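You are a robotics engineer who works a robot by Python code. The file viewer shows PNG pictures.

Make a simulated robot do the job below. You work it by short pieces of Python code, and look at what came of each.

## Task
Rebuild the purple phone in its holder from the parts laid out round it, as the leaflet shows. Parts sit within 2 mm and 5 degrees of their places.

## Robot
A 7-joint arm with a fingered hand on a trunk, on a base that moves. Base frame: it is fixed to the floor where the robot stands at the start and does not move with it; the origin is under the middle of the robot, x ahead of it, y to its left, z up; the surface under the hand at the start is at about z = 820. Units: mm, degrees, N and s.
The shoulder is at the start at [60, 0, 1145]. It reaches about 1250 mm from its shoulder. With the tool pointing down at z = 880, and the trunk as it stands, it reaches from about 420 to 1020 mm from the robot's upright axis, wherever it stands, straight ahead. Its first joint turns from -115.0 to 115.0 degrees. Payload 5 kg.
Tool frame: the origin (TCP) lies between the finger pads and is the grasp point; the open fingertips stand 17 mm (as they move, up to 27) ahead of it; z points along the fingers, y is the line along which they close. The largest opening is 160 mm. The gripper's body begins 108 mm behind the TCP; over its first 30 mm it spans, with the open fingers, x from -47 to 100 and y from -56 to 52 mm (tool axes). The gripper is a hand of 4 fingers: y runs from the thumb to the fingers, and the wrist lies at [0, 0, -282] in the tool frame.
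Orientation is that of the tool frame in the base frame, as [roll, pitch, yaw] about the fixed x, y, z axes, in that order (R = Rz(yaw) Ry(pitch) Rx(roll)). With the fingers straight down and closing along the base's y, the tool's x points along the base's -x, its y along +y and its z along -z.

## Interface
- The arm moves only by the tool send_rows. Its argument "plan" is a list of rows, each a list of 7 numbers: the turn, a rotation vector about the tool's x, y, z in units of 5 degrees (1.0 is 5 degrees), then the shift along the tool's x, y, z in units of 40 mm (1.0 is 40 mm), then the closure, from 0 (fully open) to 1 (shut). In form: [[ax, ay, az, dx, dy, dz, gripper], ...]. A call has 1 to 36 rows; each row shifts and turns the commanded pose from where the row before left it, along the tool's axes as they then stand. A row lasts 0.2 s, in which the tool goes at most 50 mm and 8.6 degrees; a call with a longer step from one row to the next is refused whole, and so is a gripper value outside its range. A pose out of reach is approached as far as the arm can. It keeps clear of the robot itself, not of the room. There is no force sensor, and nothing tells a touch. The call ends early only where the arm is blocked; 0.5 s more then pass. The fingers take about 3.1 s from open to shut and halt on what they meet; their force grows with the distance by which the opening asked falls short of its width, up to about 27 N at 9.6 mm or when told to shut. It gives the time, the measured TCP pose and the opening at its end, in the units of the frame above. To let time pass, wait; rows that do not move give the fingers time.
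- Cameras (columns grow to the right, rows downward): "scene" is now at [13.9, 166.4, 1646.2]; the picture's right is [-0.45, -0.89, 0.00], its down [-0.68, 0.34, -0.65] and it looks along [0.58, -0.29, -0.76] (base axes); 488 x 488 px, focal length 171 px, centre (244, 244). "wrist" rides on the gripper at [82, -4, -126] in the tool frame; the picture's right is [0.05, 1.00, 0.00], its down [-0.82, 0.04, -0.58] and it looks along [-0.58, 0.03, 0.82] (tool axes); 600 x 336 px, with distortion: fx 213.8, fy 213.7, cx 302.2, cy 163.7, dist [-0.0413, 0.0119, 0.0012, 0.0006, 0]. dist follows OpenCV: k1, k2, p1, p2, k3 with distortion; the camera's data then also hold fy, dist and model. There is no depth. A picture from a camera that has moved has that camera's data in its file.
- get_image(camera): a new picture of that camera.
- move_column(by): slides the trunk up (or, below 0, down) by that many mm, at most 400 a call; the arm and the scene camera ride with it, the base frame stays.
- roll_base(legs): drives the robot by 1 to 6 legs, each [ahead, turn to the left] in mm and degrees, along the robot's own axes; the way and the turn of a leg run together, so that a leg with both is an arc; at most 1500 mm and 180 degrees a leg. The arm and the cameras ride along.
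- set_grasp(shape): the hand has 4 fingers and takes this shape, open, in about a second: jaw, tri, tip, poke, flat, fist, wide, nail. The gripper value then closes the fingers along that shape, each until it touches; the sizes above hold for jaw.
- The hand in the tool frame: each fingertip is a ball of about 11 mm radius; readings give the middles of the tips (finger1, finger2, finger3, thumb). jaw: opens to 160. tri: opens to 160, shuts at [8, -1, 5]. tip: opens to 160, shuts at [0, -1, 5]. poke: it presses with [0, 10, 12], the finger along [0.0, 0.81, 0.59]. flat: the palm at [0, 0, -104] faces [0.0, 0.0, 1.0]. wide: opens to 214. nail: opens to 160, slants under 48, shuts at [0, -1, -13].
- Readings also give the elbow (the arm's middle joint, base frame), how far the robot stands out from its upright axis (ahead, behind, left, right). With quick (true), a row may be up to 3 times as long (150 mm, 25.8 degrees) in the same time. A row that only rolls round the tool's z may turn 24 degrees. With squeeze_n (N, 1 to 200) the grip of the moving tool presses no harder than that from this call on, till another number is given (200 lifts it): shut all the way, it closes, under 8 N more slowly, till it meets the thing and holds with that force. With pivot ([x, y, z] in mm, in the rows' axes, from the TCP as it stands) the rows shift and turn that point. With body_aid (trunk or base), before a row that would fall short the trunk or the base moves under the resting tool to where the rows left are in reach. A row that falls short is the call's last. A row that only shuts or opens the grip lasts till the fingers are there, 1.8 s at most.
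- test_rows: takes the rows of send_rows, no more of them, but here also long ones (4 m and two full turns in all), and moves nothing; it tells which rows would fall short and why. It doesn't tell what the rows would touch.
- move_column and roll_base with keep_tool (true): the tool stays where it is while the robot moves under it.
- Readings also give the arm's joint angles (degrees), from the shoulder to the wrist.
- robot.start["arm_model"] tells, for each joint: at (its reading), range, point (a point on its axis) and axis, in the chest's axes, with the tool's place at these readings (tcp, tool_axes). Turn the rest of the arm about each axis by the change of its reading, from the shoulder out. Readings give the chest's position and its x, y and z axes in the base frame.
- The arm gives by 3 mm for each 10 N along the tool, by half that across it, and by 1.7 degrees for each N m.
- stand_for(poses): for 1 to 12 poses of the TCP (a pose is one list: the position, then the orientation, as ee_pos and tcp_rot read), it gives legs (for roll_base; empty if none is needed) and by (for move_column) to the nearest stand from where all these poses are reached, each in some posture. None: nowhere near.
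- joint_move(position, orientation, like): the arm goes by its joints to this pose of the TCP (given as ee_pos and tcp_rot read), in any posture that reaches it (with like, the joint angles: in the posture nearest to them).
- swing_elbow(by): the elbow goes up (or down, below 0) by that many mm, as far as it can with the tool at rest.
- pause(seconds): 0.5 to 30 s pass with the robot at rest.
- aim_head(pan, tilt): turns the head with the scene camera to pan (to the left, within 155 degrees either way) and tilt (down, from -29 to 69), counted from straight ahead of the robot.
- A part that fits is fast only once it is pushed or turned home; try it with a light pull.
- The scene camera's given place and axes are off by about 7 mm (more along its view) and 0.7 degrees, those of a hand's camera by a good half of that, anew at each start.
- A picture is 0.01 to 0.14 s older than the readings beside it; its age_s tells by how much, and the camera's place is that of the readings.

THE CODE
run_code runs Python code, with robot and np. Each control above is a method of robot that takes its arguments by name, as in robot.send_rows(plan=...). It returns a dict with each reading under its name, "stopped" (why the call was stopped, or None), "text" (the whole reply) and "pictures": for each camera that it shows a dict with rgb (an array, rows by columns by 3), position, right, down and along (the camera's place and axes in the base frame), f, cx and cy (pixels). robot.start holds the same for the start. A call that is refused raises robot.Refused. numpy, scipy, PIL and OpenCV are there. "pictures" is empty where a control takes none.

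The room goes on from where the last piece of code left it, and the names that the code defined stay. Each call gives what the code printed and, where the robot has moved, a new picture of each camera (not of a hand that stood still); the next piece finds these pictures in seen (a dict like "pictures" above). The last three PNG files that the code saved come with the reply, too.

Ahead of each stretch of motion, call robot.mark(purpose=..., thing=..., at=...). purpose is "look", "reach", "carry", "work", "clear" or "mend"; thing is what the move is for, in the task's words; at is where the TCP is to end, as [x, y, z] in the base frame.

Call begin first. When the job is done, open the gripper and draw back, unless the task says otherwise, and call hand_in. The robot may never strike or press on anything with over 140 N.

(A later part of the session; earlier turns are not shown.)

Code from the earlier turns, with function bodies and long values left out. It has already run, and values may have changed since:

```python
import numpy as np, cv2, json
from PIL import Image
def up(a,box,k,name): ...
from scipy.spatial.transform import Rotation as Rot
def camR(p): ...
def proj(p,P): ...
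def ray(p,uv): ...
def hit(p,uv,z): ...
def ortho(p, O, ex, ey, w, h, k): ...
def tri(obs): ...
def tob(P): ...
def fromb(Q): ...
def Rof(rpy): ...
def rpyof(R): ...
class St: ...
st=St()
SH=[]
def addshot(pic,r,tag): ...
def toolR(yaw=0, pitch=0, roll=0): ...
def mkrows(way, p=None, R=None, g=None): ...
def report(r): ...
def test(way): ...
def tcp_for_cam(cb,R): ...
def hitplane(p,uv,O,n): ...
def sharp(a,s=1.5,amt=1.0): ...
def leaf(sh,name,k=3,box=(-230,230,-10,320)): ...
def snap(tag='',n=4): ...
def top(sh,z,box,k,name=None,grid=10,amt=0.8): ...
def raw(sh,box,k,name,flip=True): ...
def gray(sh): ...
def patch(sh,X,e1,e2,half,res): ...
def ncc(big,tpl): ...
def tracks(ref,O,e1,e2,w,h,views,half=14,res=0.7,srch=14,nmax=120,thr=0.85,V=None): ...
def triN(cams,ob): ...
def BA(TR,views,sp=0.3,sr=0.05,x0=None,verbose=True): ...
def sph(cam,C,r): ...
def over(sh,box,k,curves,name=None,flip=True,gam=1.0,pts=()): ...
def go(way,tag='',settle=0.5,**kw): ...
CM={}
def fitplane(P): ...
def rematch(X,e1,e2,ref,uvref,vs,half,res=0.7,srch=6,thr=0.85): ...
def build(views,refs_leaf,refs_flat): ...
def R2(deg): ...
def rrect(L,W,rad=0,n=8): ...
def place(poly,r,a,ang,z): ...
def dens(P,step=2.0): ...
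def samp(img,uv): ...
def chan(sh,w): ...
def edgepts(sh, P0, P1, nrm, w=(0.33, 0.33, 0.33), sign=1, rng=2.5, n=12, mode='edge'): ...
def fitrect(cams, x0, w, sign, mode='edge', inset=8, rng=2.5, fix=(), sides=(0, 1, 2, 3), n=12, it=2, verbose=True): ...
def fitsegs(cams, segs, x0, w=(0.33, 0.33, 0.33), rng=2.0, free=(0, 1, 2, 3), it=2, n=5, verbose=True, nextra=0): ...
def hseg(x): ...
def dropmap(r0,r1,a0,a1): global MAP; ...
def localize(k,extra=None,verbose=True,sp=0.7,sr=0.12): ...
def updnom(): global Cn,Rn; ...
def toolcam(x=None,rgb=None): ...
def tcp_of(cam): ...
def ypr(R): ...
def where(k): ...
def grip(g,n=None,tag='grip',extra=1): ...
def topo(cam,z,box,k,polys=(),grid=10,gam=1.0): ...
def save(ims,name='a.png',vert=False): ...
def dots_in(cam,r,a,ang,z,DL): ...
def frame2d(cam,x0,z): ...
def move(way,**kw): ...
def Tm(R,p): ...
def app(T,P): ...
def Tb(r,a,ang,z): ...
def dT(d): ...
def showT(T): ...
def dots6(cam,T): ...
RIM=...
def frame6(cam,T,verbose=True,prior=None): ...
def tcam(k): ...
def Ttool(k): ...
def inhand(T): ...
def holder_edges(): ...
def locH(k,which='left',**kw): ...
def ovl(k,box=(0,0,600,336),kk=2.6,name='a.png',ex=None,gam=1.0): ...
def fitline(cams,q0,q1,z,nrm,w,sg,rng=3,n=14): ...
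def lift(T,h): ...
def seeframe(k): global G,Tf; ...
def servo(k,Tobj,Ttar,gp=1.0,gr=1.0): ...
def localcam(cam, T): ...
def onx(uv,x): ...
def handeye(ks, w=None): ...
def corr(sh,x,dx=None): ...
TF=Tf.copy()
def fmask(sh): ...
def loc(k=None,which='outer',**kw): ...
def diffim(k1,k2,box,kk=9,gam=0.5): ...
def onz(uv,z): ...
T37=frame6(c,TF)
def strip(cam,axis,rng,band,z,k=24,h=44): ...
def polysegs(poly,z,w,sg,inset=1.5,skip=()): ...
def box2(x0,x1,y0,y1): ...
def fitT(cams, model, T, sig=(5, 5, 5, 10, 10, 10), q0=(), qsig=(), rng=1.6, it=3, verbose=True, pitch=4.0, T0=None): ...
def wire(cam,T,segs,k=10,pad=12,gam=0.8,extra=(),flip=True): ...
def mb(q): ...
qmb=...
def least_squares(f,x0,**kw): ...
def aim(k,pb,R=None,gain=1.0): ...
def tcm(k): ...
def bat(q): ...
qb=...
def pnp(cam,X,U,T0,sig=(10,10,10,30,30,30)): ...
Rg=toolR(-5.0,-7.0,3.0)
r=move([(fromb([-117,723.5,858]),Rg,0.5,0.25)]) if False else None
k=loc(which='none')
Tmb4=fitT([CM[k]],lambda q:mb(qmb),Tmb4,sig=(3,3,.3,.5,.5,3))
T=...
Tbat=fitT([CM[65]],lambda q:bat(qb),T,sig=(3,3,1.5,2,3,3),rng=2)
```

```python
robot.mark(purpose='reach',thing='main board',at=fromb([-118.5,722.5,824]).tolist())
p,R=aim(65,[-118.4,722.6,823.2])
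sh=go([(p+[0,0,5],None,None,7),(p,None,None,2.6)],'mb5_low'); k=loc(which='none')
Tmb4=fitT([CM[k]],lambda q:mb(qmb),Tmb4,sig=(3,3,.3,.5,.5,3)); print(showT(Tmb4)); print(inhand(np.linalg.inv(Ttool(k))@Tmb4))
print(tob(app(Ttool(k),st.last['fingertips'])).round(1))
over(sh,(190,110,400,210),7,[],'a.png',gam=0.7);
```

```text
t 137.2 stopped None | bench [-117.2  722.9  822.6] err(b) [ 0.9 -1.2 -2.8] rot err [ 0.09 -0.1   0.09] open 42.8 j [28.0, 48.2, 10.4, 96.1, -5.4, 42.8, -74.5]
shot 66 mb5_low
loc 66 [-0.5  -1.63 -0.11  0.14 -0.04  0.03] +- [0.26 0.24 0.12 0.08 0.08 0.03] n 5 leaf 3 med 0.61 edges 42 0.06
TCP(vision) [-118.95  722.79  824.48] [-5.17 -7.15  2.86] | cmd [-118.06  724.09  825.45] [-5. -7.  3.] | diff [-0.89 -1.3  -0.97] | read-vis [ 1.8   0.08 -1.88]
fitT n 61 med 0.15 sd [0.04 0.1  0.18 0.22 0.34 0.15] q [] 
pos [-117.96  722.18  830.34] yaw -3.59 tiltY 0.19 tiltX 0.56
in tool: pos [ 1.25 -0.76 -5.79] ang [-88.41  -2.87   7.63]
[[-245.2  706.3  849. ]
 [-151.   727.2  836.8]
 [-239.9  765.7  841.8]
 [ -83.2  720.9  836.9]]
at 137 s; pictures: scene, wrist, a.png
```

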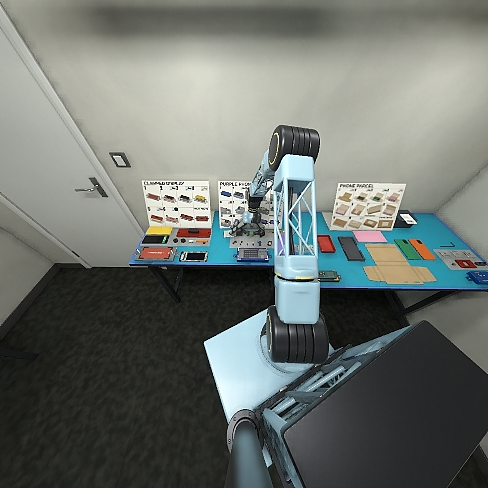

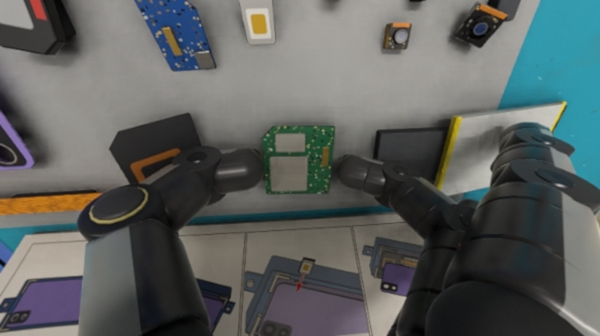

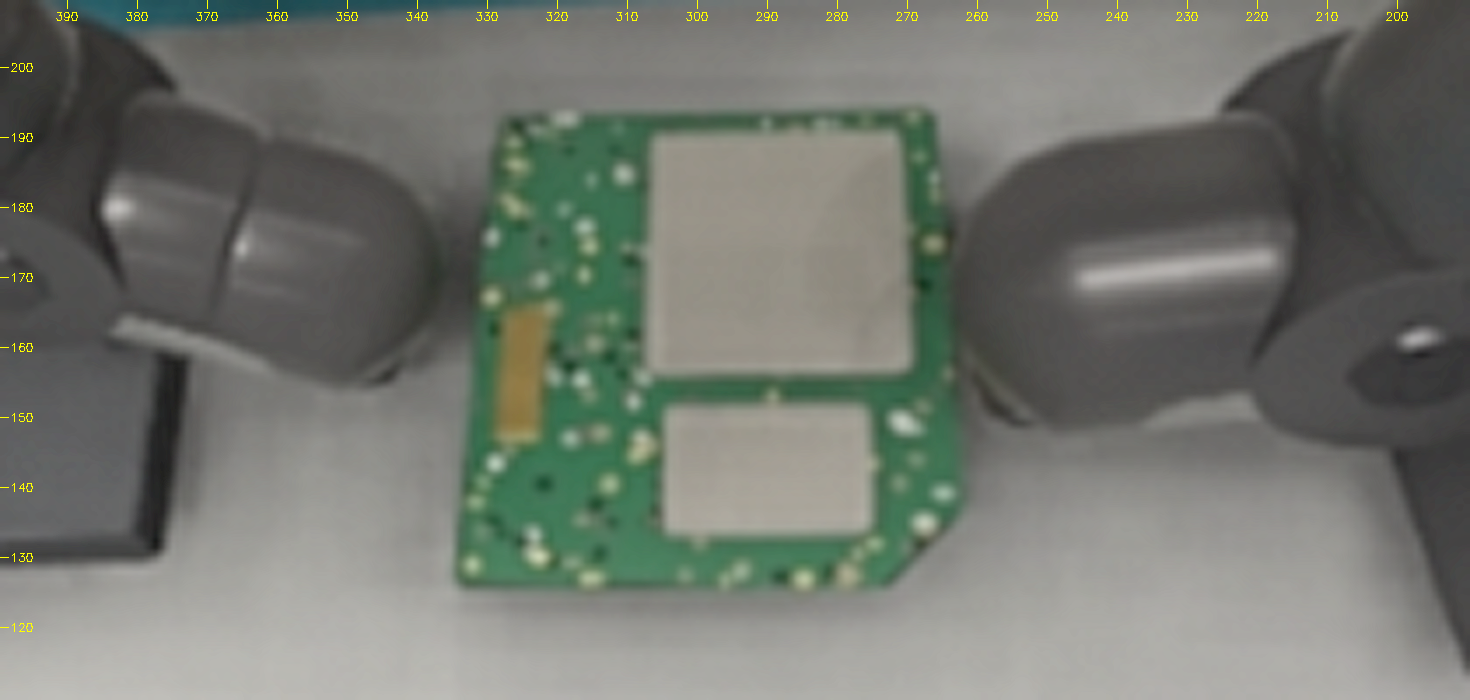

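```python
sh=snap('pre'); k=len(SH)-1; print(k)
loc(k,'none')
Image.fromarray(cv2.resize(sh['rgb'],None,fx=2,fy=2,interpolation=cv2.INTER_CUBIC)[::-1,::-1]).save('a.png')
print(st.last['fingertips'], st.last.get('opening'))
raw(sh,(230,100,380,220),7,'b.png')
```

```text
67
loc 67 [-0.49 -1.65 -0.07  0.12 -0.01  0.05] +- [0.26 0.25 0.13 0.08 0.09 0.03] n 5 leaf 3 med 0.6 edges 42 0.07
TCP(vision) [-118.98  722.81  824.47] [-5.17 -7.13  2.93] | cmd [-118.06  724.09  825.45] [-5. -7.  3.] | diff [-0.91 -1.28 -0.98] | read-vis [ 1.82  0.07 -1.87]
[[30.6, 125.1, -14.7], [0.0, 32.9, -10.8], [-29.4, 125.2, -14.9], [0.2, -35.1, -14.3]] 42.8
at 137 s; pictures: a.png, b.png
```

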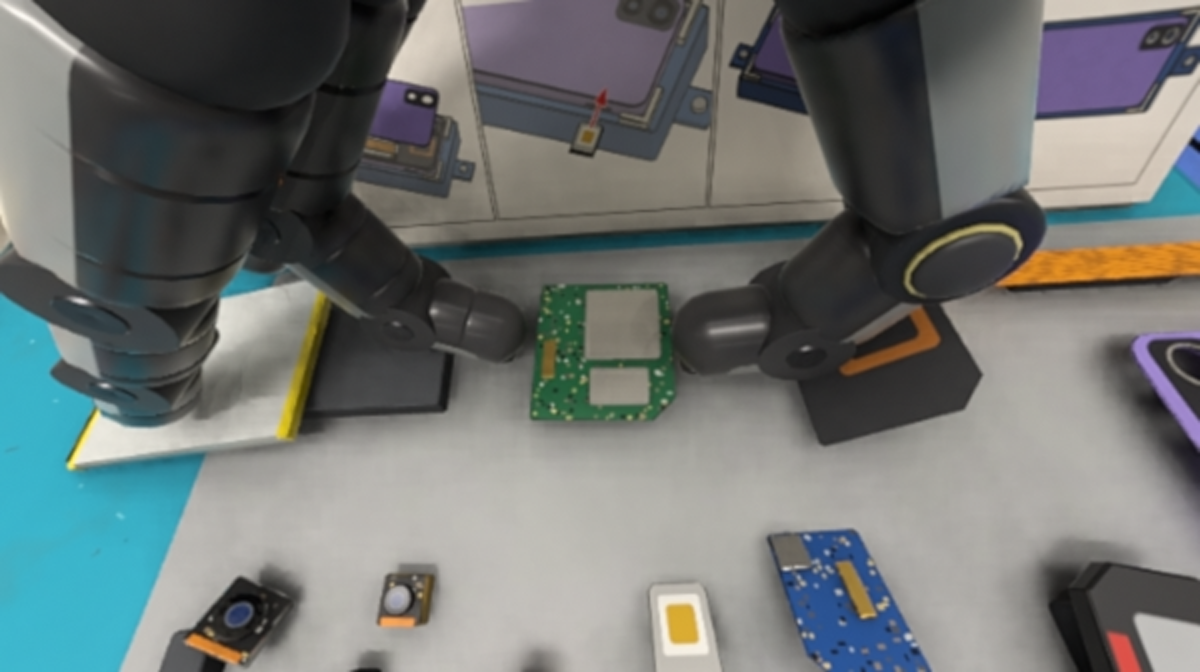

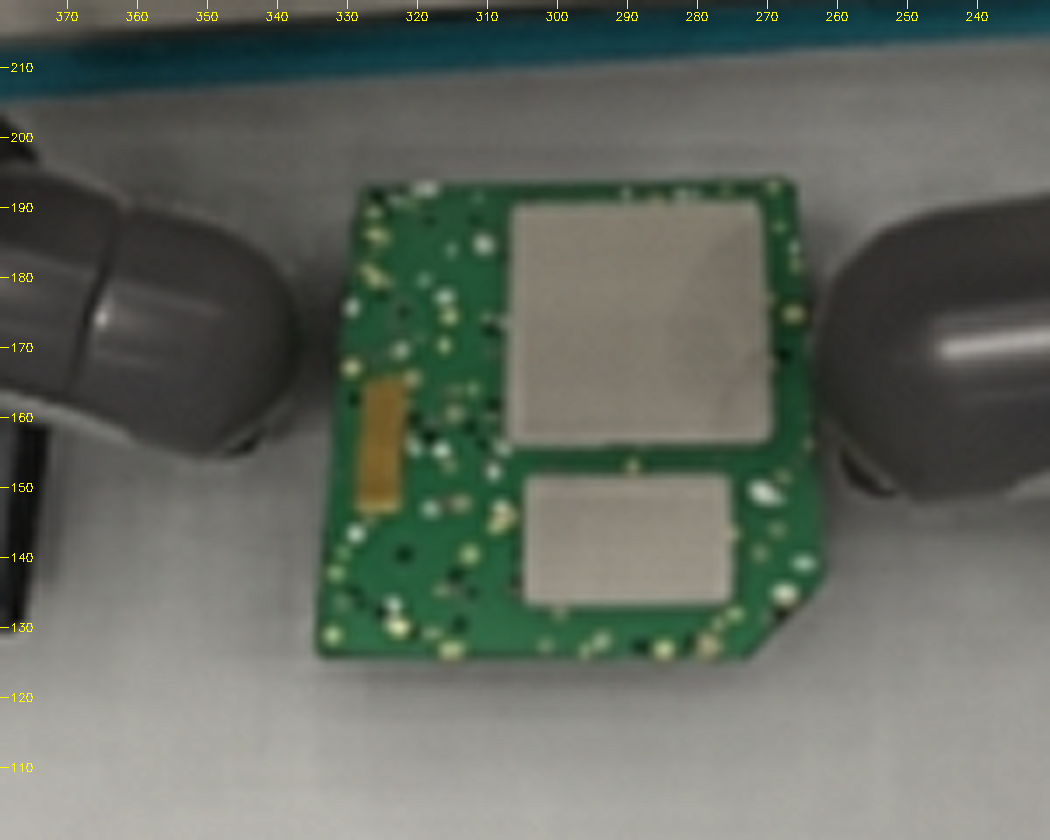

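```python
sh=grip(0.825,4,'grip mb',3)
r=robot.pause(seconds=0.6); st.last=r; report(r); print(r['fingertips'])
sh=snap('g'); k=len(SH)-1; loc(k,'none')
Th=fitT([tcm(k)],lambda q:mb(qmb),np.linalg.inv(Ttool(k))@Tmb4,rng=3.0,it=4)
print(inhand(Th)); print(showT(Ttool(k)@Th))
raw(sh,(230,100,380,220),7,'b.png')
Image.fromarray(cv2.resize(sh['rgb'],None,fx=2,fy=2,interpolation=cv2.INTER_CUBIC)[::-1,::-1]).save('a.png')
```

```text
t 138.8 stopped None | bench [-117.1  722.2  824.6] err(b) [ 1.  -1.8 -0.8] rot err [-0.31 -0.01  0.1 ] open 34.6 j [28.4, 48.1, 10.8, 96.1, -5.1, 42.8, -75.0]
tips [[29.8, 115.4, -7.1], [-0.3, 25.4, -12.1], [-30.2, 111.7, -4.0], [0.2, -32.0, -13.2]]
shot 68 grip mb
t 139.5 stopped None | bench [-117.1  722.3  824.9] err(b) [ 1.  -1.8 -0.5] rot err [-0.72 -0.01  0.2 ] open 34.1 j [28.8, 48.1, 11.1, 96.1, -4.8, 42.7, -75.3]
[[29.8, 114.5, -5.8], [-0.3, 25.4, -12.1], [-30.2, 107.8, -2.9], [0.2, -32.0, -13.2]]
loc 69 [ 0.57 -0.56 -1.    0.11  0.07  0.14] +- [0.26 0.24 0.13 0.08 0.08 0.04] n 6 leaf 3 med 1.1 edges 36 0.07
TCP(vision) [-118.81  723.    826.24] [-5.18 -7.12  3.85] | cmd [-118.06  724.09  825.45] [-5. -7.  3.] | diff [-0.75 -1.09  0.79] | read-vis [ 1.7  -0.66 -1.34]
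fitT n 53 med 0.15 sd [0.05 0.15 0.32 0.34 0.53 0.2 ] q [] 
in tool: pos [ 1.16  0.26 -3.9 ] ang [-89.1   -6.26   7.99]
pos [-118.87  722.34  830.26] yaw -4.00 tiltY -2.27 tiltX 0.92
at 140 s; pictures: scene, wrist, b.png, a.png
```

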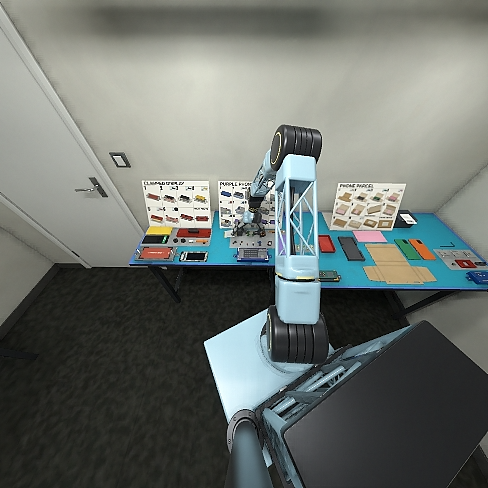

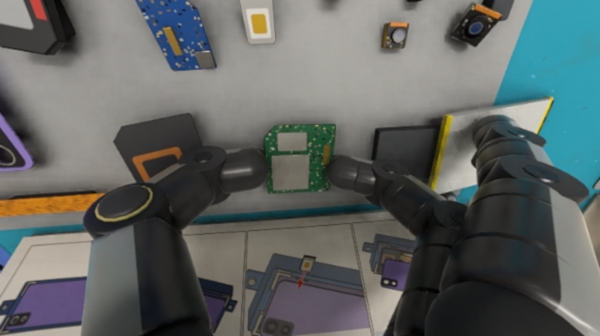

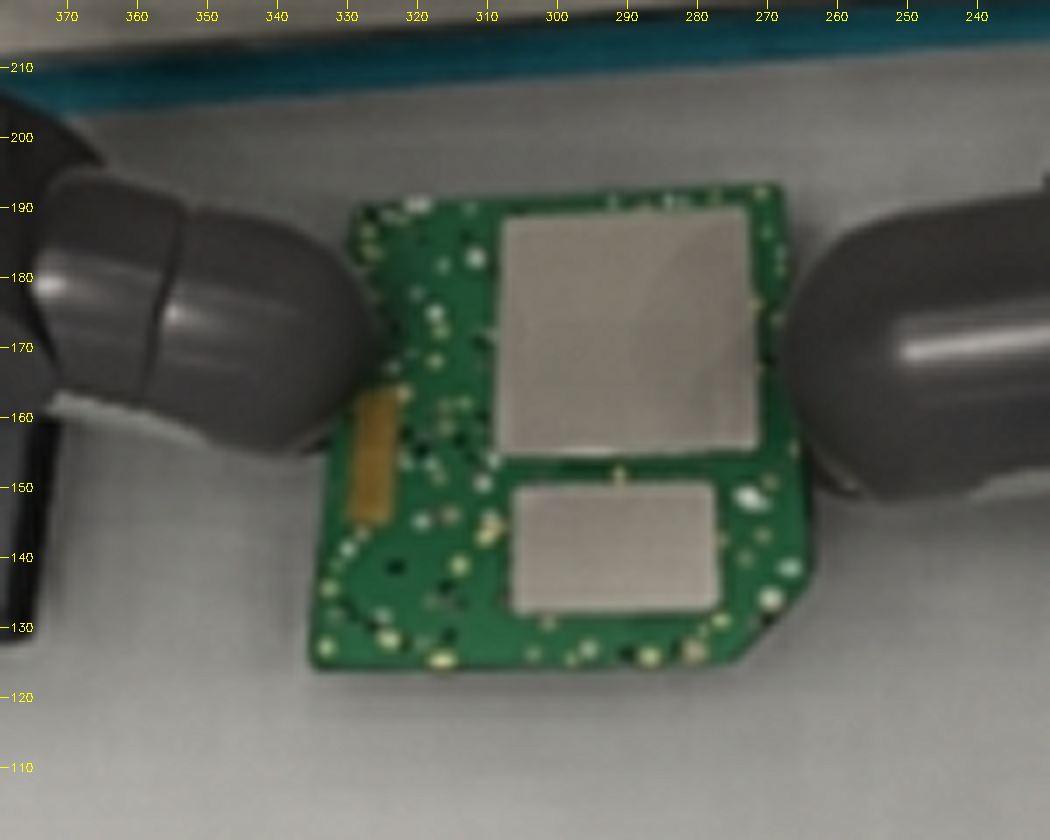

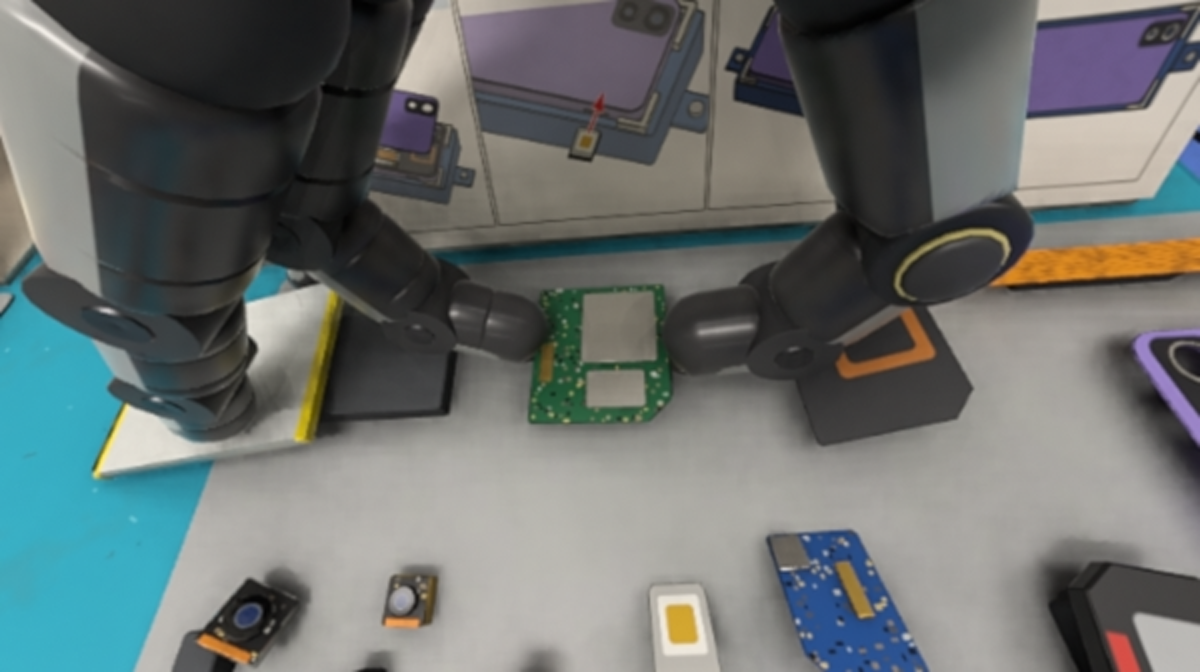

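```python
sh=snap('g2',n=12); k=len(SH)-1
tc=toolcam()
def zoom(sh,box,kk,gam=0.55,pts=(),curves=()):
    return over(sh,box,kk,curves,gam=gam,pts=pts)
A=[];Bq=[]
for s,tp in ((SH[67],[[0.0,32.9,-10.8],[0.2,-35.1,-14.3]]),(sh,[[-0.3,25.4,-12.1],[0.2,-32.0,-13.2]])):
    u=proj(tc,np.array(tp)); print(u)
    A.append(zoom(s,(320,145,362,192),14,pts=[(u,(255,0,0))]))
    Bq.append(zoom(s,(236,140,278,192),14,pts=[(u,(255,0,0))]))
save(A,'a.png'); save(Bq,'b.png')
for P in ([6,22,-1.5],[6,18,-1.5],[0,22,-1.5],[6,22,-4],[6,-22,-2],[6,-26,-2],[6,-22,-6]): print(P,proj(tc,np.array([P],float)).round(1))
```

```text
[[350.57184337 170.4211987 ]
 [241.46058954 168.76516296]]
[[339.08480076 171.52686373]
 [246.90651357 167.92112529]]
[6, 22, -1.5] [[333.1 153.8]]
[6, 18, -1.5] [[327.  153.5]]
[0, 22, -1.5] [[331.9 161.3]]
[6, 22, -4] [[333.6 155.9]]
[6, -22, -2] [[265.3 151.1]]
[6, -26, -2] [[259.1 150.8]]
[6, -22, -6] [[264.4 154.4]]
at 140 s; pictures: a.png, b.png
```

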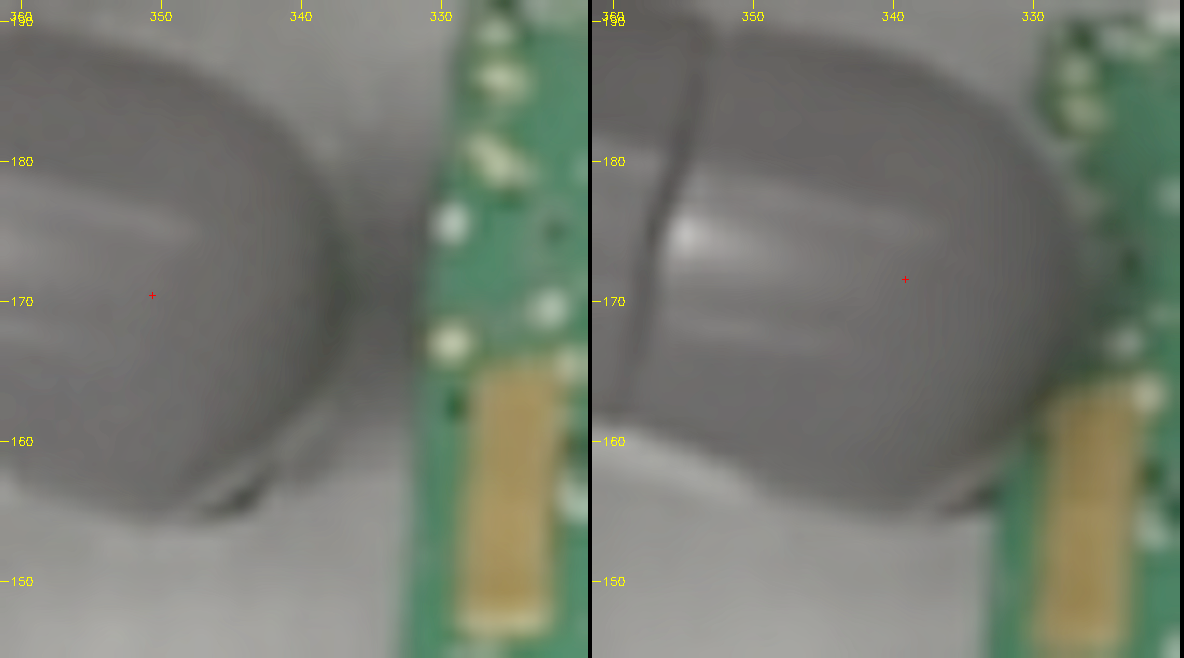

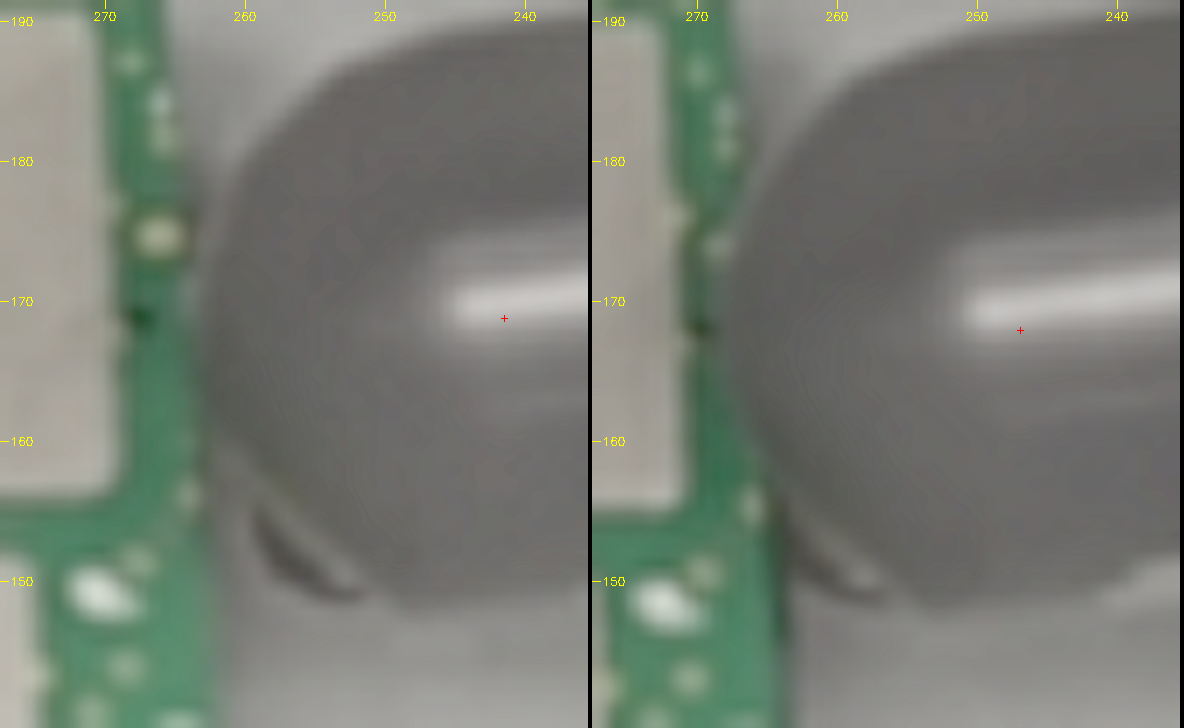

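```python
robot.mark(purpose='carry',thing='main board',at=[float(x) for x in fromb([-52,533,853])])
sh=go([(st.p+fromb([5,0,4]),None,None,2.2),(st.p+fromb([6,0,10]),None,None,3)],'lift mb')
k=len(SH)-1; print(st.last['fingertips']); loc(k,'none')
Th2=fitT([tcm(k)],lambda q:mb(qmb),Th,rng=3.0,it=4)
print(inhand(Th2)); print(showT(Ttool(k)@Th2))
raw(sh,(230,100,380,220),7,'b.png')
Image.fromarray(cv2.resize(sh['rgb'],None,fx=2,fy=2,interpolation=cv2.INTER_CUBIC)[::-1,::-1]).save('a.png')
```

```text
t 141.5 stopped None | bench [-110.4  722.4  833.1] err(b) [ 1.6 -1.7 -2.3] rot err [-0.01  0.09  0.1 ] open 29.9 j [28.8, 47.3, 10.7, 96.3, -5.3, 43.5, -75.2]
shot 71 lift mb
[[30.1, 106.5, -0.9], [0.0, 24.3, -12.2], [-30.2, 106.3, -1.1], [-0.1, -28.7, -14.4]]
loc 71 [-0.9  -0.96 -0.56  0.25  0.24  0.17] +- [0.24 0.25 0.12 0.07 0.07 0.04] n 8 leaf 3 med 0.99 edges 29 0.07
TCP(vision) [-112.38  723.4   834.31] [-5.06 -7.27  3.29] | cmd [-112.06  724.09  835.45] [-5. -7.  3.] | diff [-0.32 -0.69 -1.14] | read-vis [ 1.94 -0.98 -1.21]
fitT n 49 med 0.2 sd [0.09 0.19 0.41 0.33 0.63 0.25] q [] 
in tool: pos [ 0.23 -0.03 -0.65] ang [-86.17   0.05   0.93]
pos [-112.33  723.25  834.98] yaw -1.68 tiltY 3.80 tiltX -6.12
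at 142 s; pictures: scene, wrist, b.png, a.png
```

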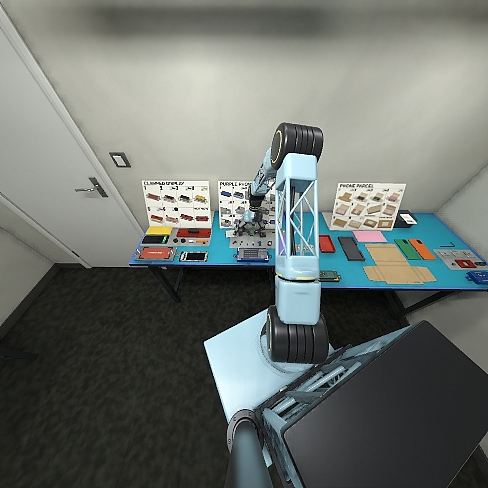

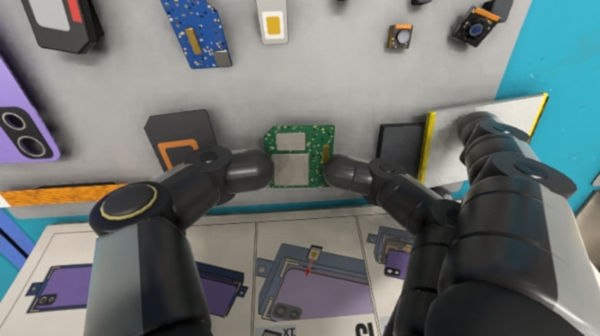

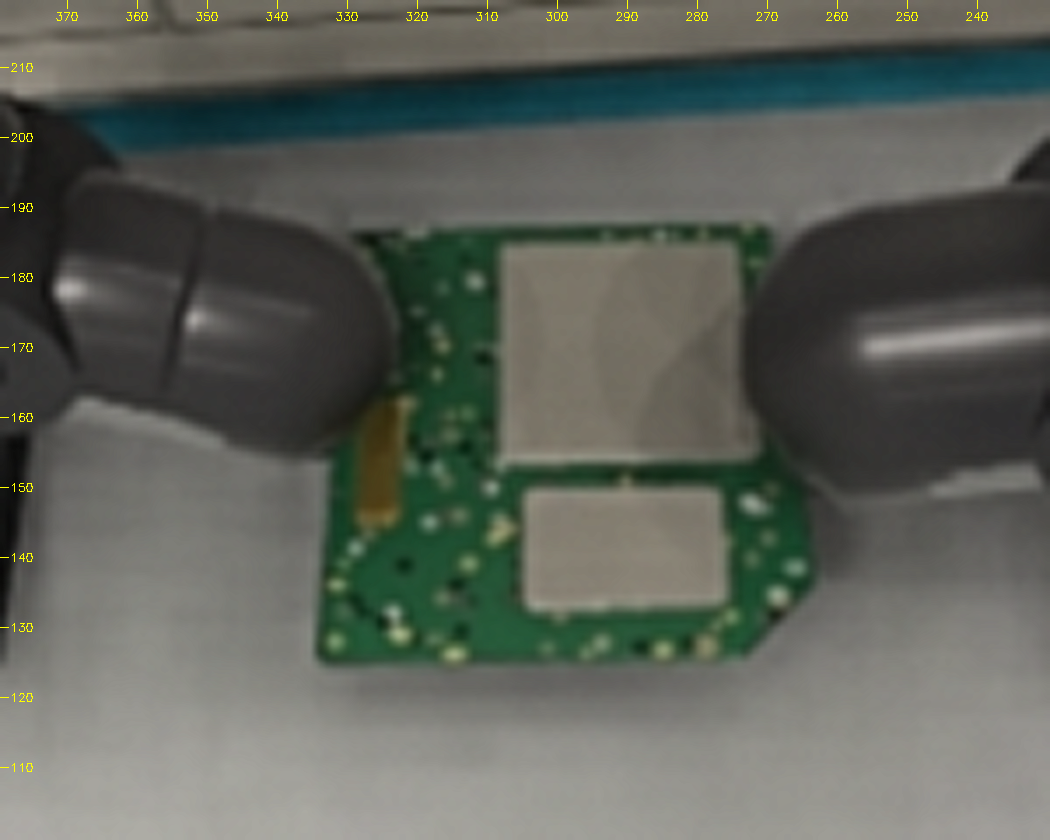

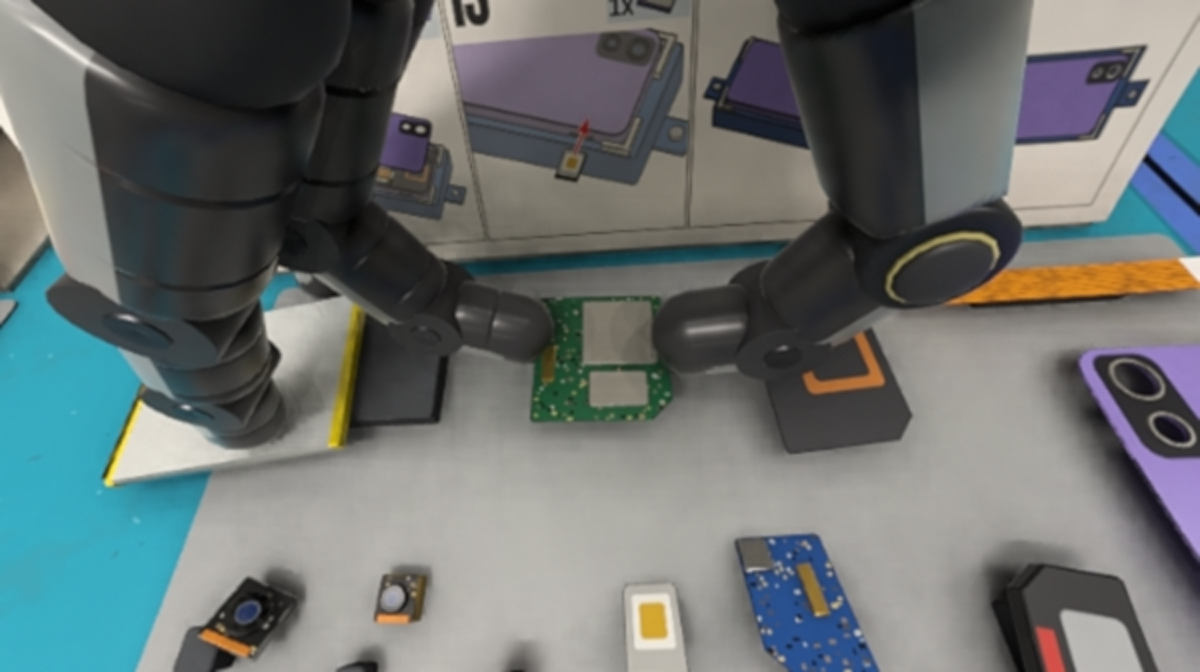

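```python
sh=go([(st.p+fromb([0,-2,14]),toolR(-4.5,-1,2),None,3.5,2)],'lift mb2',settle=0.8,squeeze_n=1.5)
k=len(SH)-1; print(st.last['fingertips']); loc(k,'none')
Th3=fitT([tcm(k)],lambda q:mb(qmb),Th2,rng=3.0,it=4)
print(inhand(Th3)); print(showT(Ttool(k)@Th3))
raw(sh,(230,100,380,220),7,'b.png')
Image.fromarray(cv2.resize(sh['rgb'],None,fx=2,fy=2,interpolation=cv2.INTER_CUBIC)[::-1,::-1]).save('a.png')
```

```text
t 143.8 stopped None | bench [-111.3  721.3  848. ] err(b) [ 0.8 -0.7 -1.4] rot err [-0.    0.2   0.01] open 29.9 j [27.2, 43.6, 9.3, 101.2, -7.1, 36.6, -73.5]
shot 72 lift mb2
[[30.0, 116.6, -9.2], [0.0, 24.3, -12.2], [-29.9, 117.1, -9.3], [-0.1, -28.7, -14.4]]
loc 72 [0.71 0.73 1.18 0.   0.01 0.17] +- [0.19 0.19 0.1  0.06 0.05 0.03] n 15 leaf 4 med 0.11 edges 25 0.26
TCP(vision) [-112.35  722.63  849.2 ] [-4.72 -1.18  2.08] | cmd [-112.06  722.09  849.45] [-4.5 -1.   2. ] | diff [-0.29  0.54 -0.25] | read-vis [ 1.1  -1.28 -1.2 ]
fitT n 41 med 0.17 sd [0.05 0.25 0.36 0.41 0.92 0.27] q [] 
in tool: pos [ 0.88  0.13 -1.33] ang [-86.13  -1.55   0.82]
pos [-112.5   721.78  850.54] yaw -0.87 tiltY 0.61 tiltX -0.22
at 144 s; pictures: scene, wrist, b.png, a.png
```

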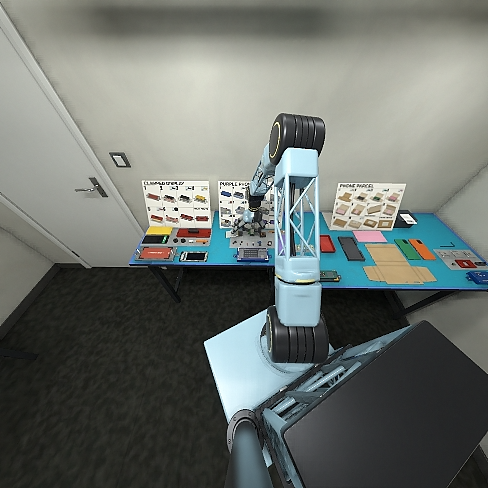

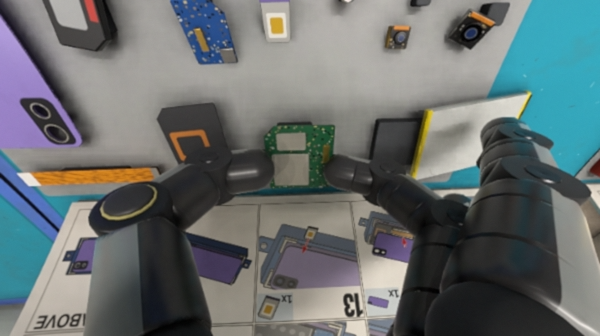

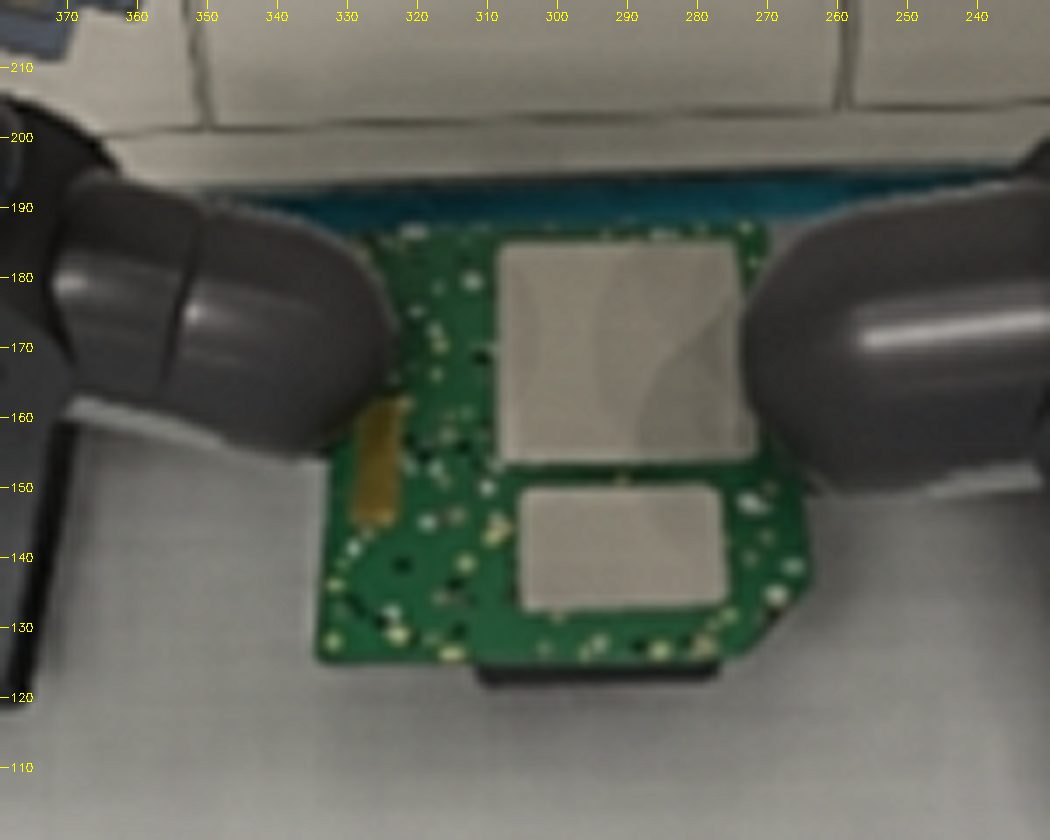

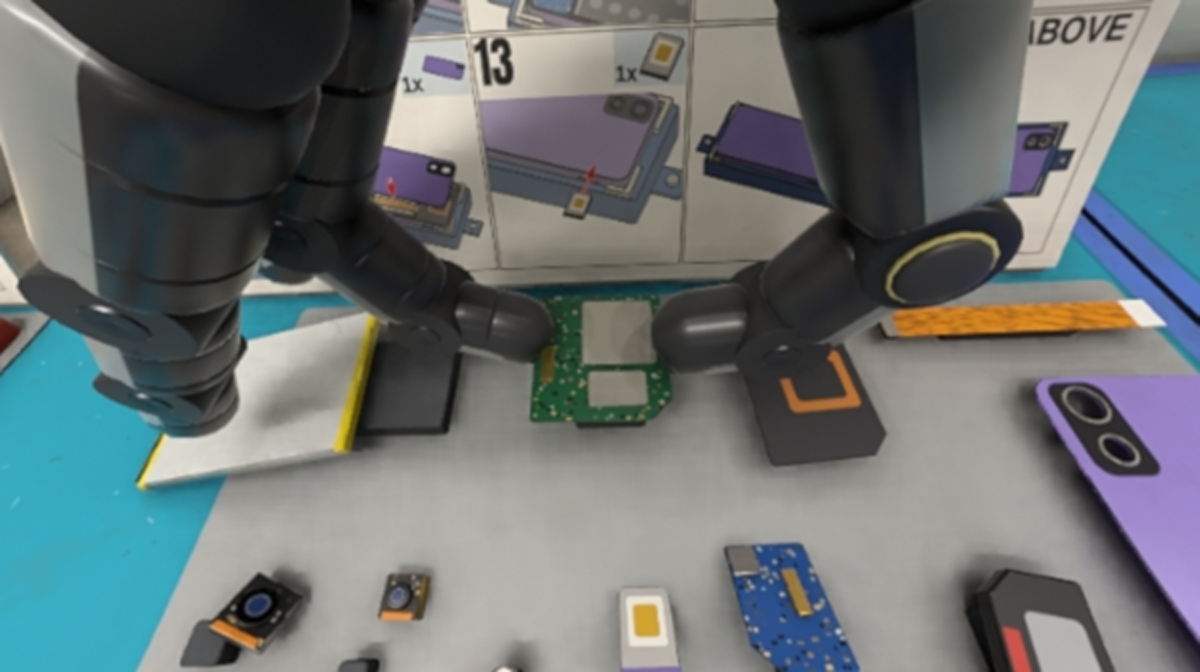

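```python
print(showT(TF), showT(T37))
Ttar=TF@Tm(np.eye(3),[58,-11.2,-3.3]); print(showT(Ttar))
R1=toolR(-4.3,-0.8,2)
pH=fromb([-52.0,533.0,866])
sh=go([(fromb([-105,700,868]),R1,None,16),(fromb([-62,565,876]),None,None,28),(fromb([-53,536,872]),None,None,16),(pH,None,None,6)],'mb hover')
k=len(SH)-1; print(st.last['fingertips']); loc(k,'outer')
Th4=fitT([tcm(k)],lambda q:mb(qmb),Th3,rng=2.0,it=3)
print(inhand(Th4)); print(showT(Ttool(k)@Th4))
raw(sh,(210,80,400,230),6,'b.png')
Image.fromarray(cv2.resize(sh['rgb'],None,fx=2,fy=2,interpolation=cv2.INTER_CUBIC)[::-1,::-1]).save('a.png')
```

```text
pos [-110.22  543.62  856.26] yaw -0.62 tiltY 0.23 tiltX -0.14 pos [-110.    544.48  856.17] yaw -0.71 tiltY 0.12 tiltX 0.11
pos [-52.36 531.79 852.76] yaw -0.62 tiltY 0.23 tiltX -0.14
t 147.1 stopped None | bench [-50.6 531.9 865.1] err(b) [ 1.4 -1.1 -0.9] rot err [-0.   -0.01  0.2 ] open 29.9 j [33.8, 29.1, 10.2, 130.5, -7.8, 21.6, -76.5]
shot 73 mb hover
[[30.0, 116.6, -9.2], [0.0, 24.3, -12.2], [-29.9, 117.1, -9.3], [-0.1, -28.7, -14.4]]
loc 73 [ 0.92 -0.49  0.66  0.08 -0.07  0.2 ] +- [0.16 0.18 0.13 0.04 0.04 0.02] n 24 leaf 5 med 0.19 edges 192 0.06
TCP(vision) [-52.79 533.75 865.75] [-4.66 -0.87  1.99] | cmd [-52. 533. 866.] [-4.3 -0.8  2. ] | diff [-0.79  0.75 -0.25] | read-vis [ 2.24 -1.83 -0.65]
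fitT n 45 med 0.18 sd [0.06 0.25 0.38 0.35 0.76 0.28] q [] 
in tool: pos [ 1.07  0.05 -1.75] ang [-85.95  -0.87   0.78]
pos [-52.87 532.72 867.52] yaw -0.63 tiltY 1.17 tiltX 0.05
at 147 s; pictures: scene, wrist, b.png, a.png
```

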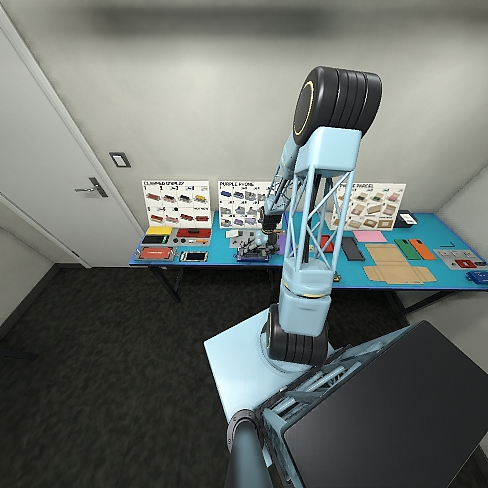

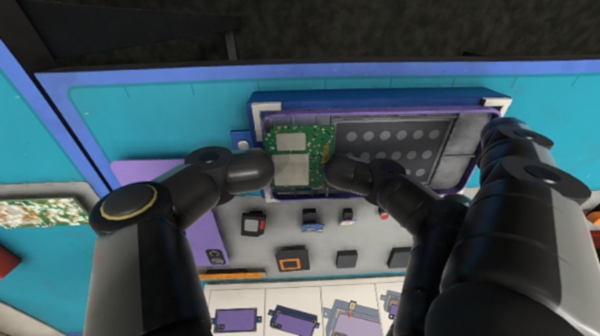

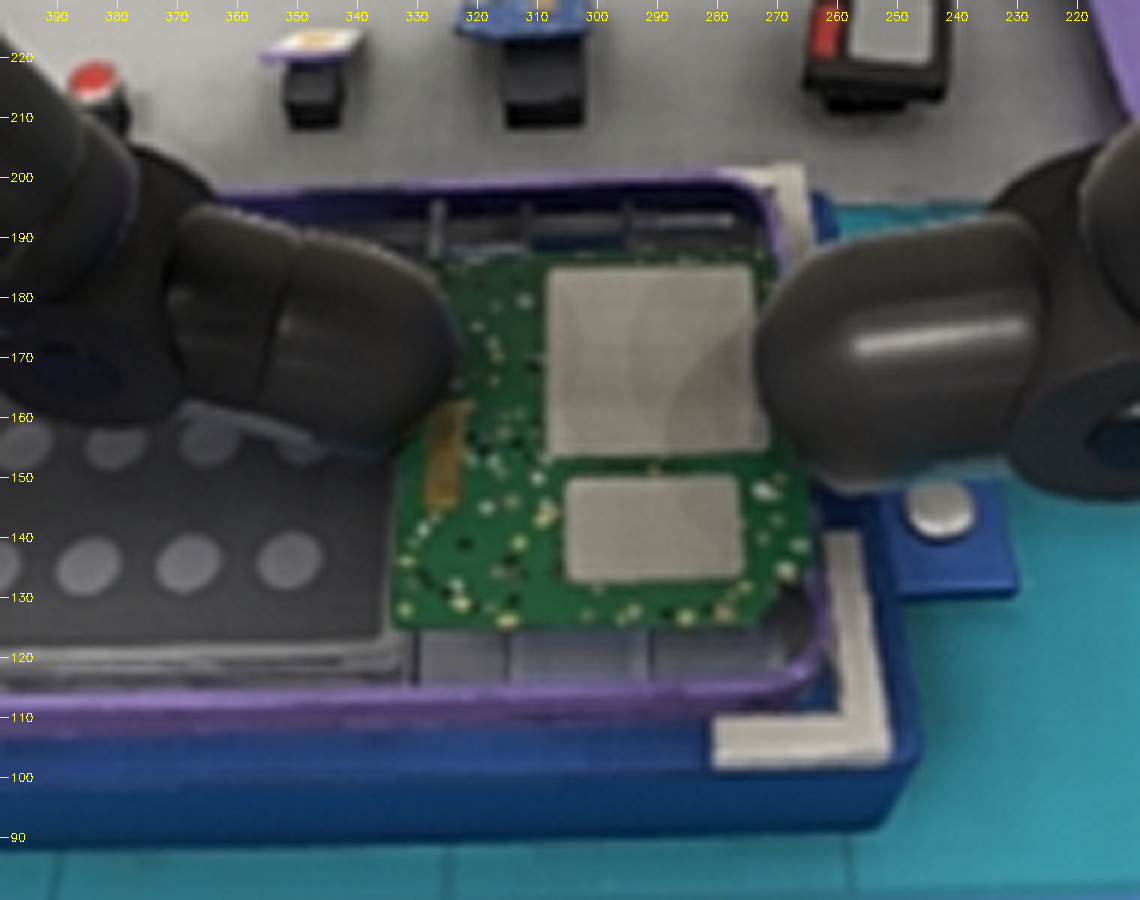

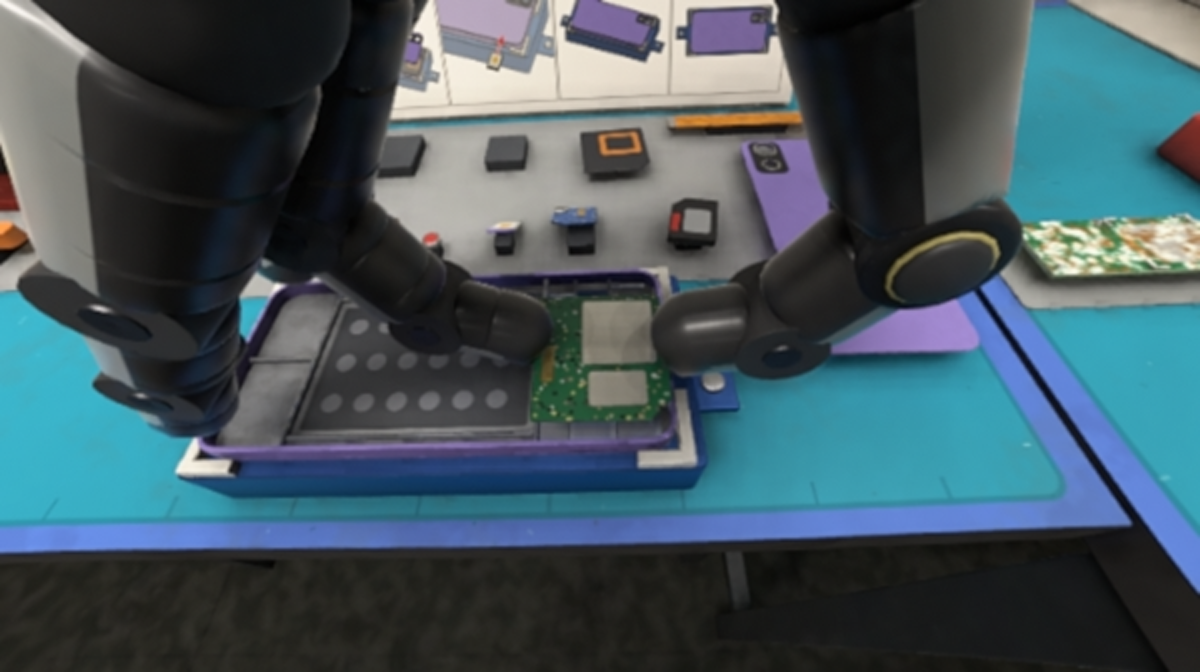

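```python
k=73
c=dict(CM[k]); c['mask']=None
TFn=frame6(c,T37); print(showT(TFn))
Thb=Tm(Th3[:3,:3],[0.7,0.05,-1.2])
Tb_=Ttool(k)@Thb
def rel(TFx,T):
    M=np.linalg.inv(TFx)@T; e=Rot.from_matrix(M[:3,:3]).as_euler('ZYX',degrees=True); return 'in frame: %s ang %s'%(M[:3,3].round(2),e.round(2))
print(rel(TFn,Tb_)); print(rel(T37,Tb_)); print(qmb)
def rect(x0,x1,y0,y1,z): return np.array([[x0,y0,z],[x1,y0,z],[x1,y1,z],[x0,y1,z]],float)
def dense(P,n=8): 
    P=np.asarray(P,float); Q=np.roll(P,-1,0); return np.concatenate([a+(b-a)*np.linspace(0,1,n,endpoint=False)[:,None] for a,b in zip(P,Q)])
cur=[(proj(c,app(TFn,dense(rect(35.5,80.6,-36.3,14,-4.3)))),(255,255,0)),(proj(c,app(TFn,dense(rect(-82,82,-37.7,37.7,0)))),(0,255,255)),(proj(c,app(Tb_,dense(rect(-21.95,21.95,-24.75,24.75,0)))),(255,0,0))]
over(SH[k],(240,95,360,210),9,cur,'a.png',gam=0.75)
print(RIM)
```

```text
frame6 10 [(20, 0.22), (6, 0.65), (10, 0.14), (6, 0.35), (12, 0.06)]
pos [-109.67  544.02  856.84] yaw -0.93 tiltY -0.67 tiltX 0.48
in frame: [57.1  -9.94  9.54] ang [ 0.12  1.17 -0.4 ]
in frame: [ 57.25 -10.68  10.93] ang [-0.09  0.38 -0.02]
[ 43.90116654  49.73923832   1.55729522  -6.06283787  18.20781637  -4.85842197  20.97508044  -4.01717381  14.04441375 -19.99427618  -7.82948904]
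[([81.3, -27, 0], [81.3, 27, 0], [1, 0, 0]), ([-81.3, -27, 0], [-81.3, 27, 0], [-1, 0, 0]), ([-70, 37.05, 0], [70, 37.05, 0], [0, 1, 0]), ([-70, -37.05, 0], [70, -37.05, 0], [0, -1, 0])]
at 147 s; pictures: a.png
```

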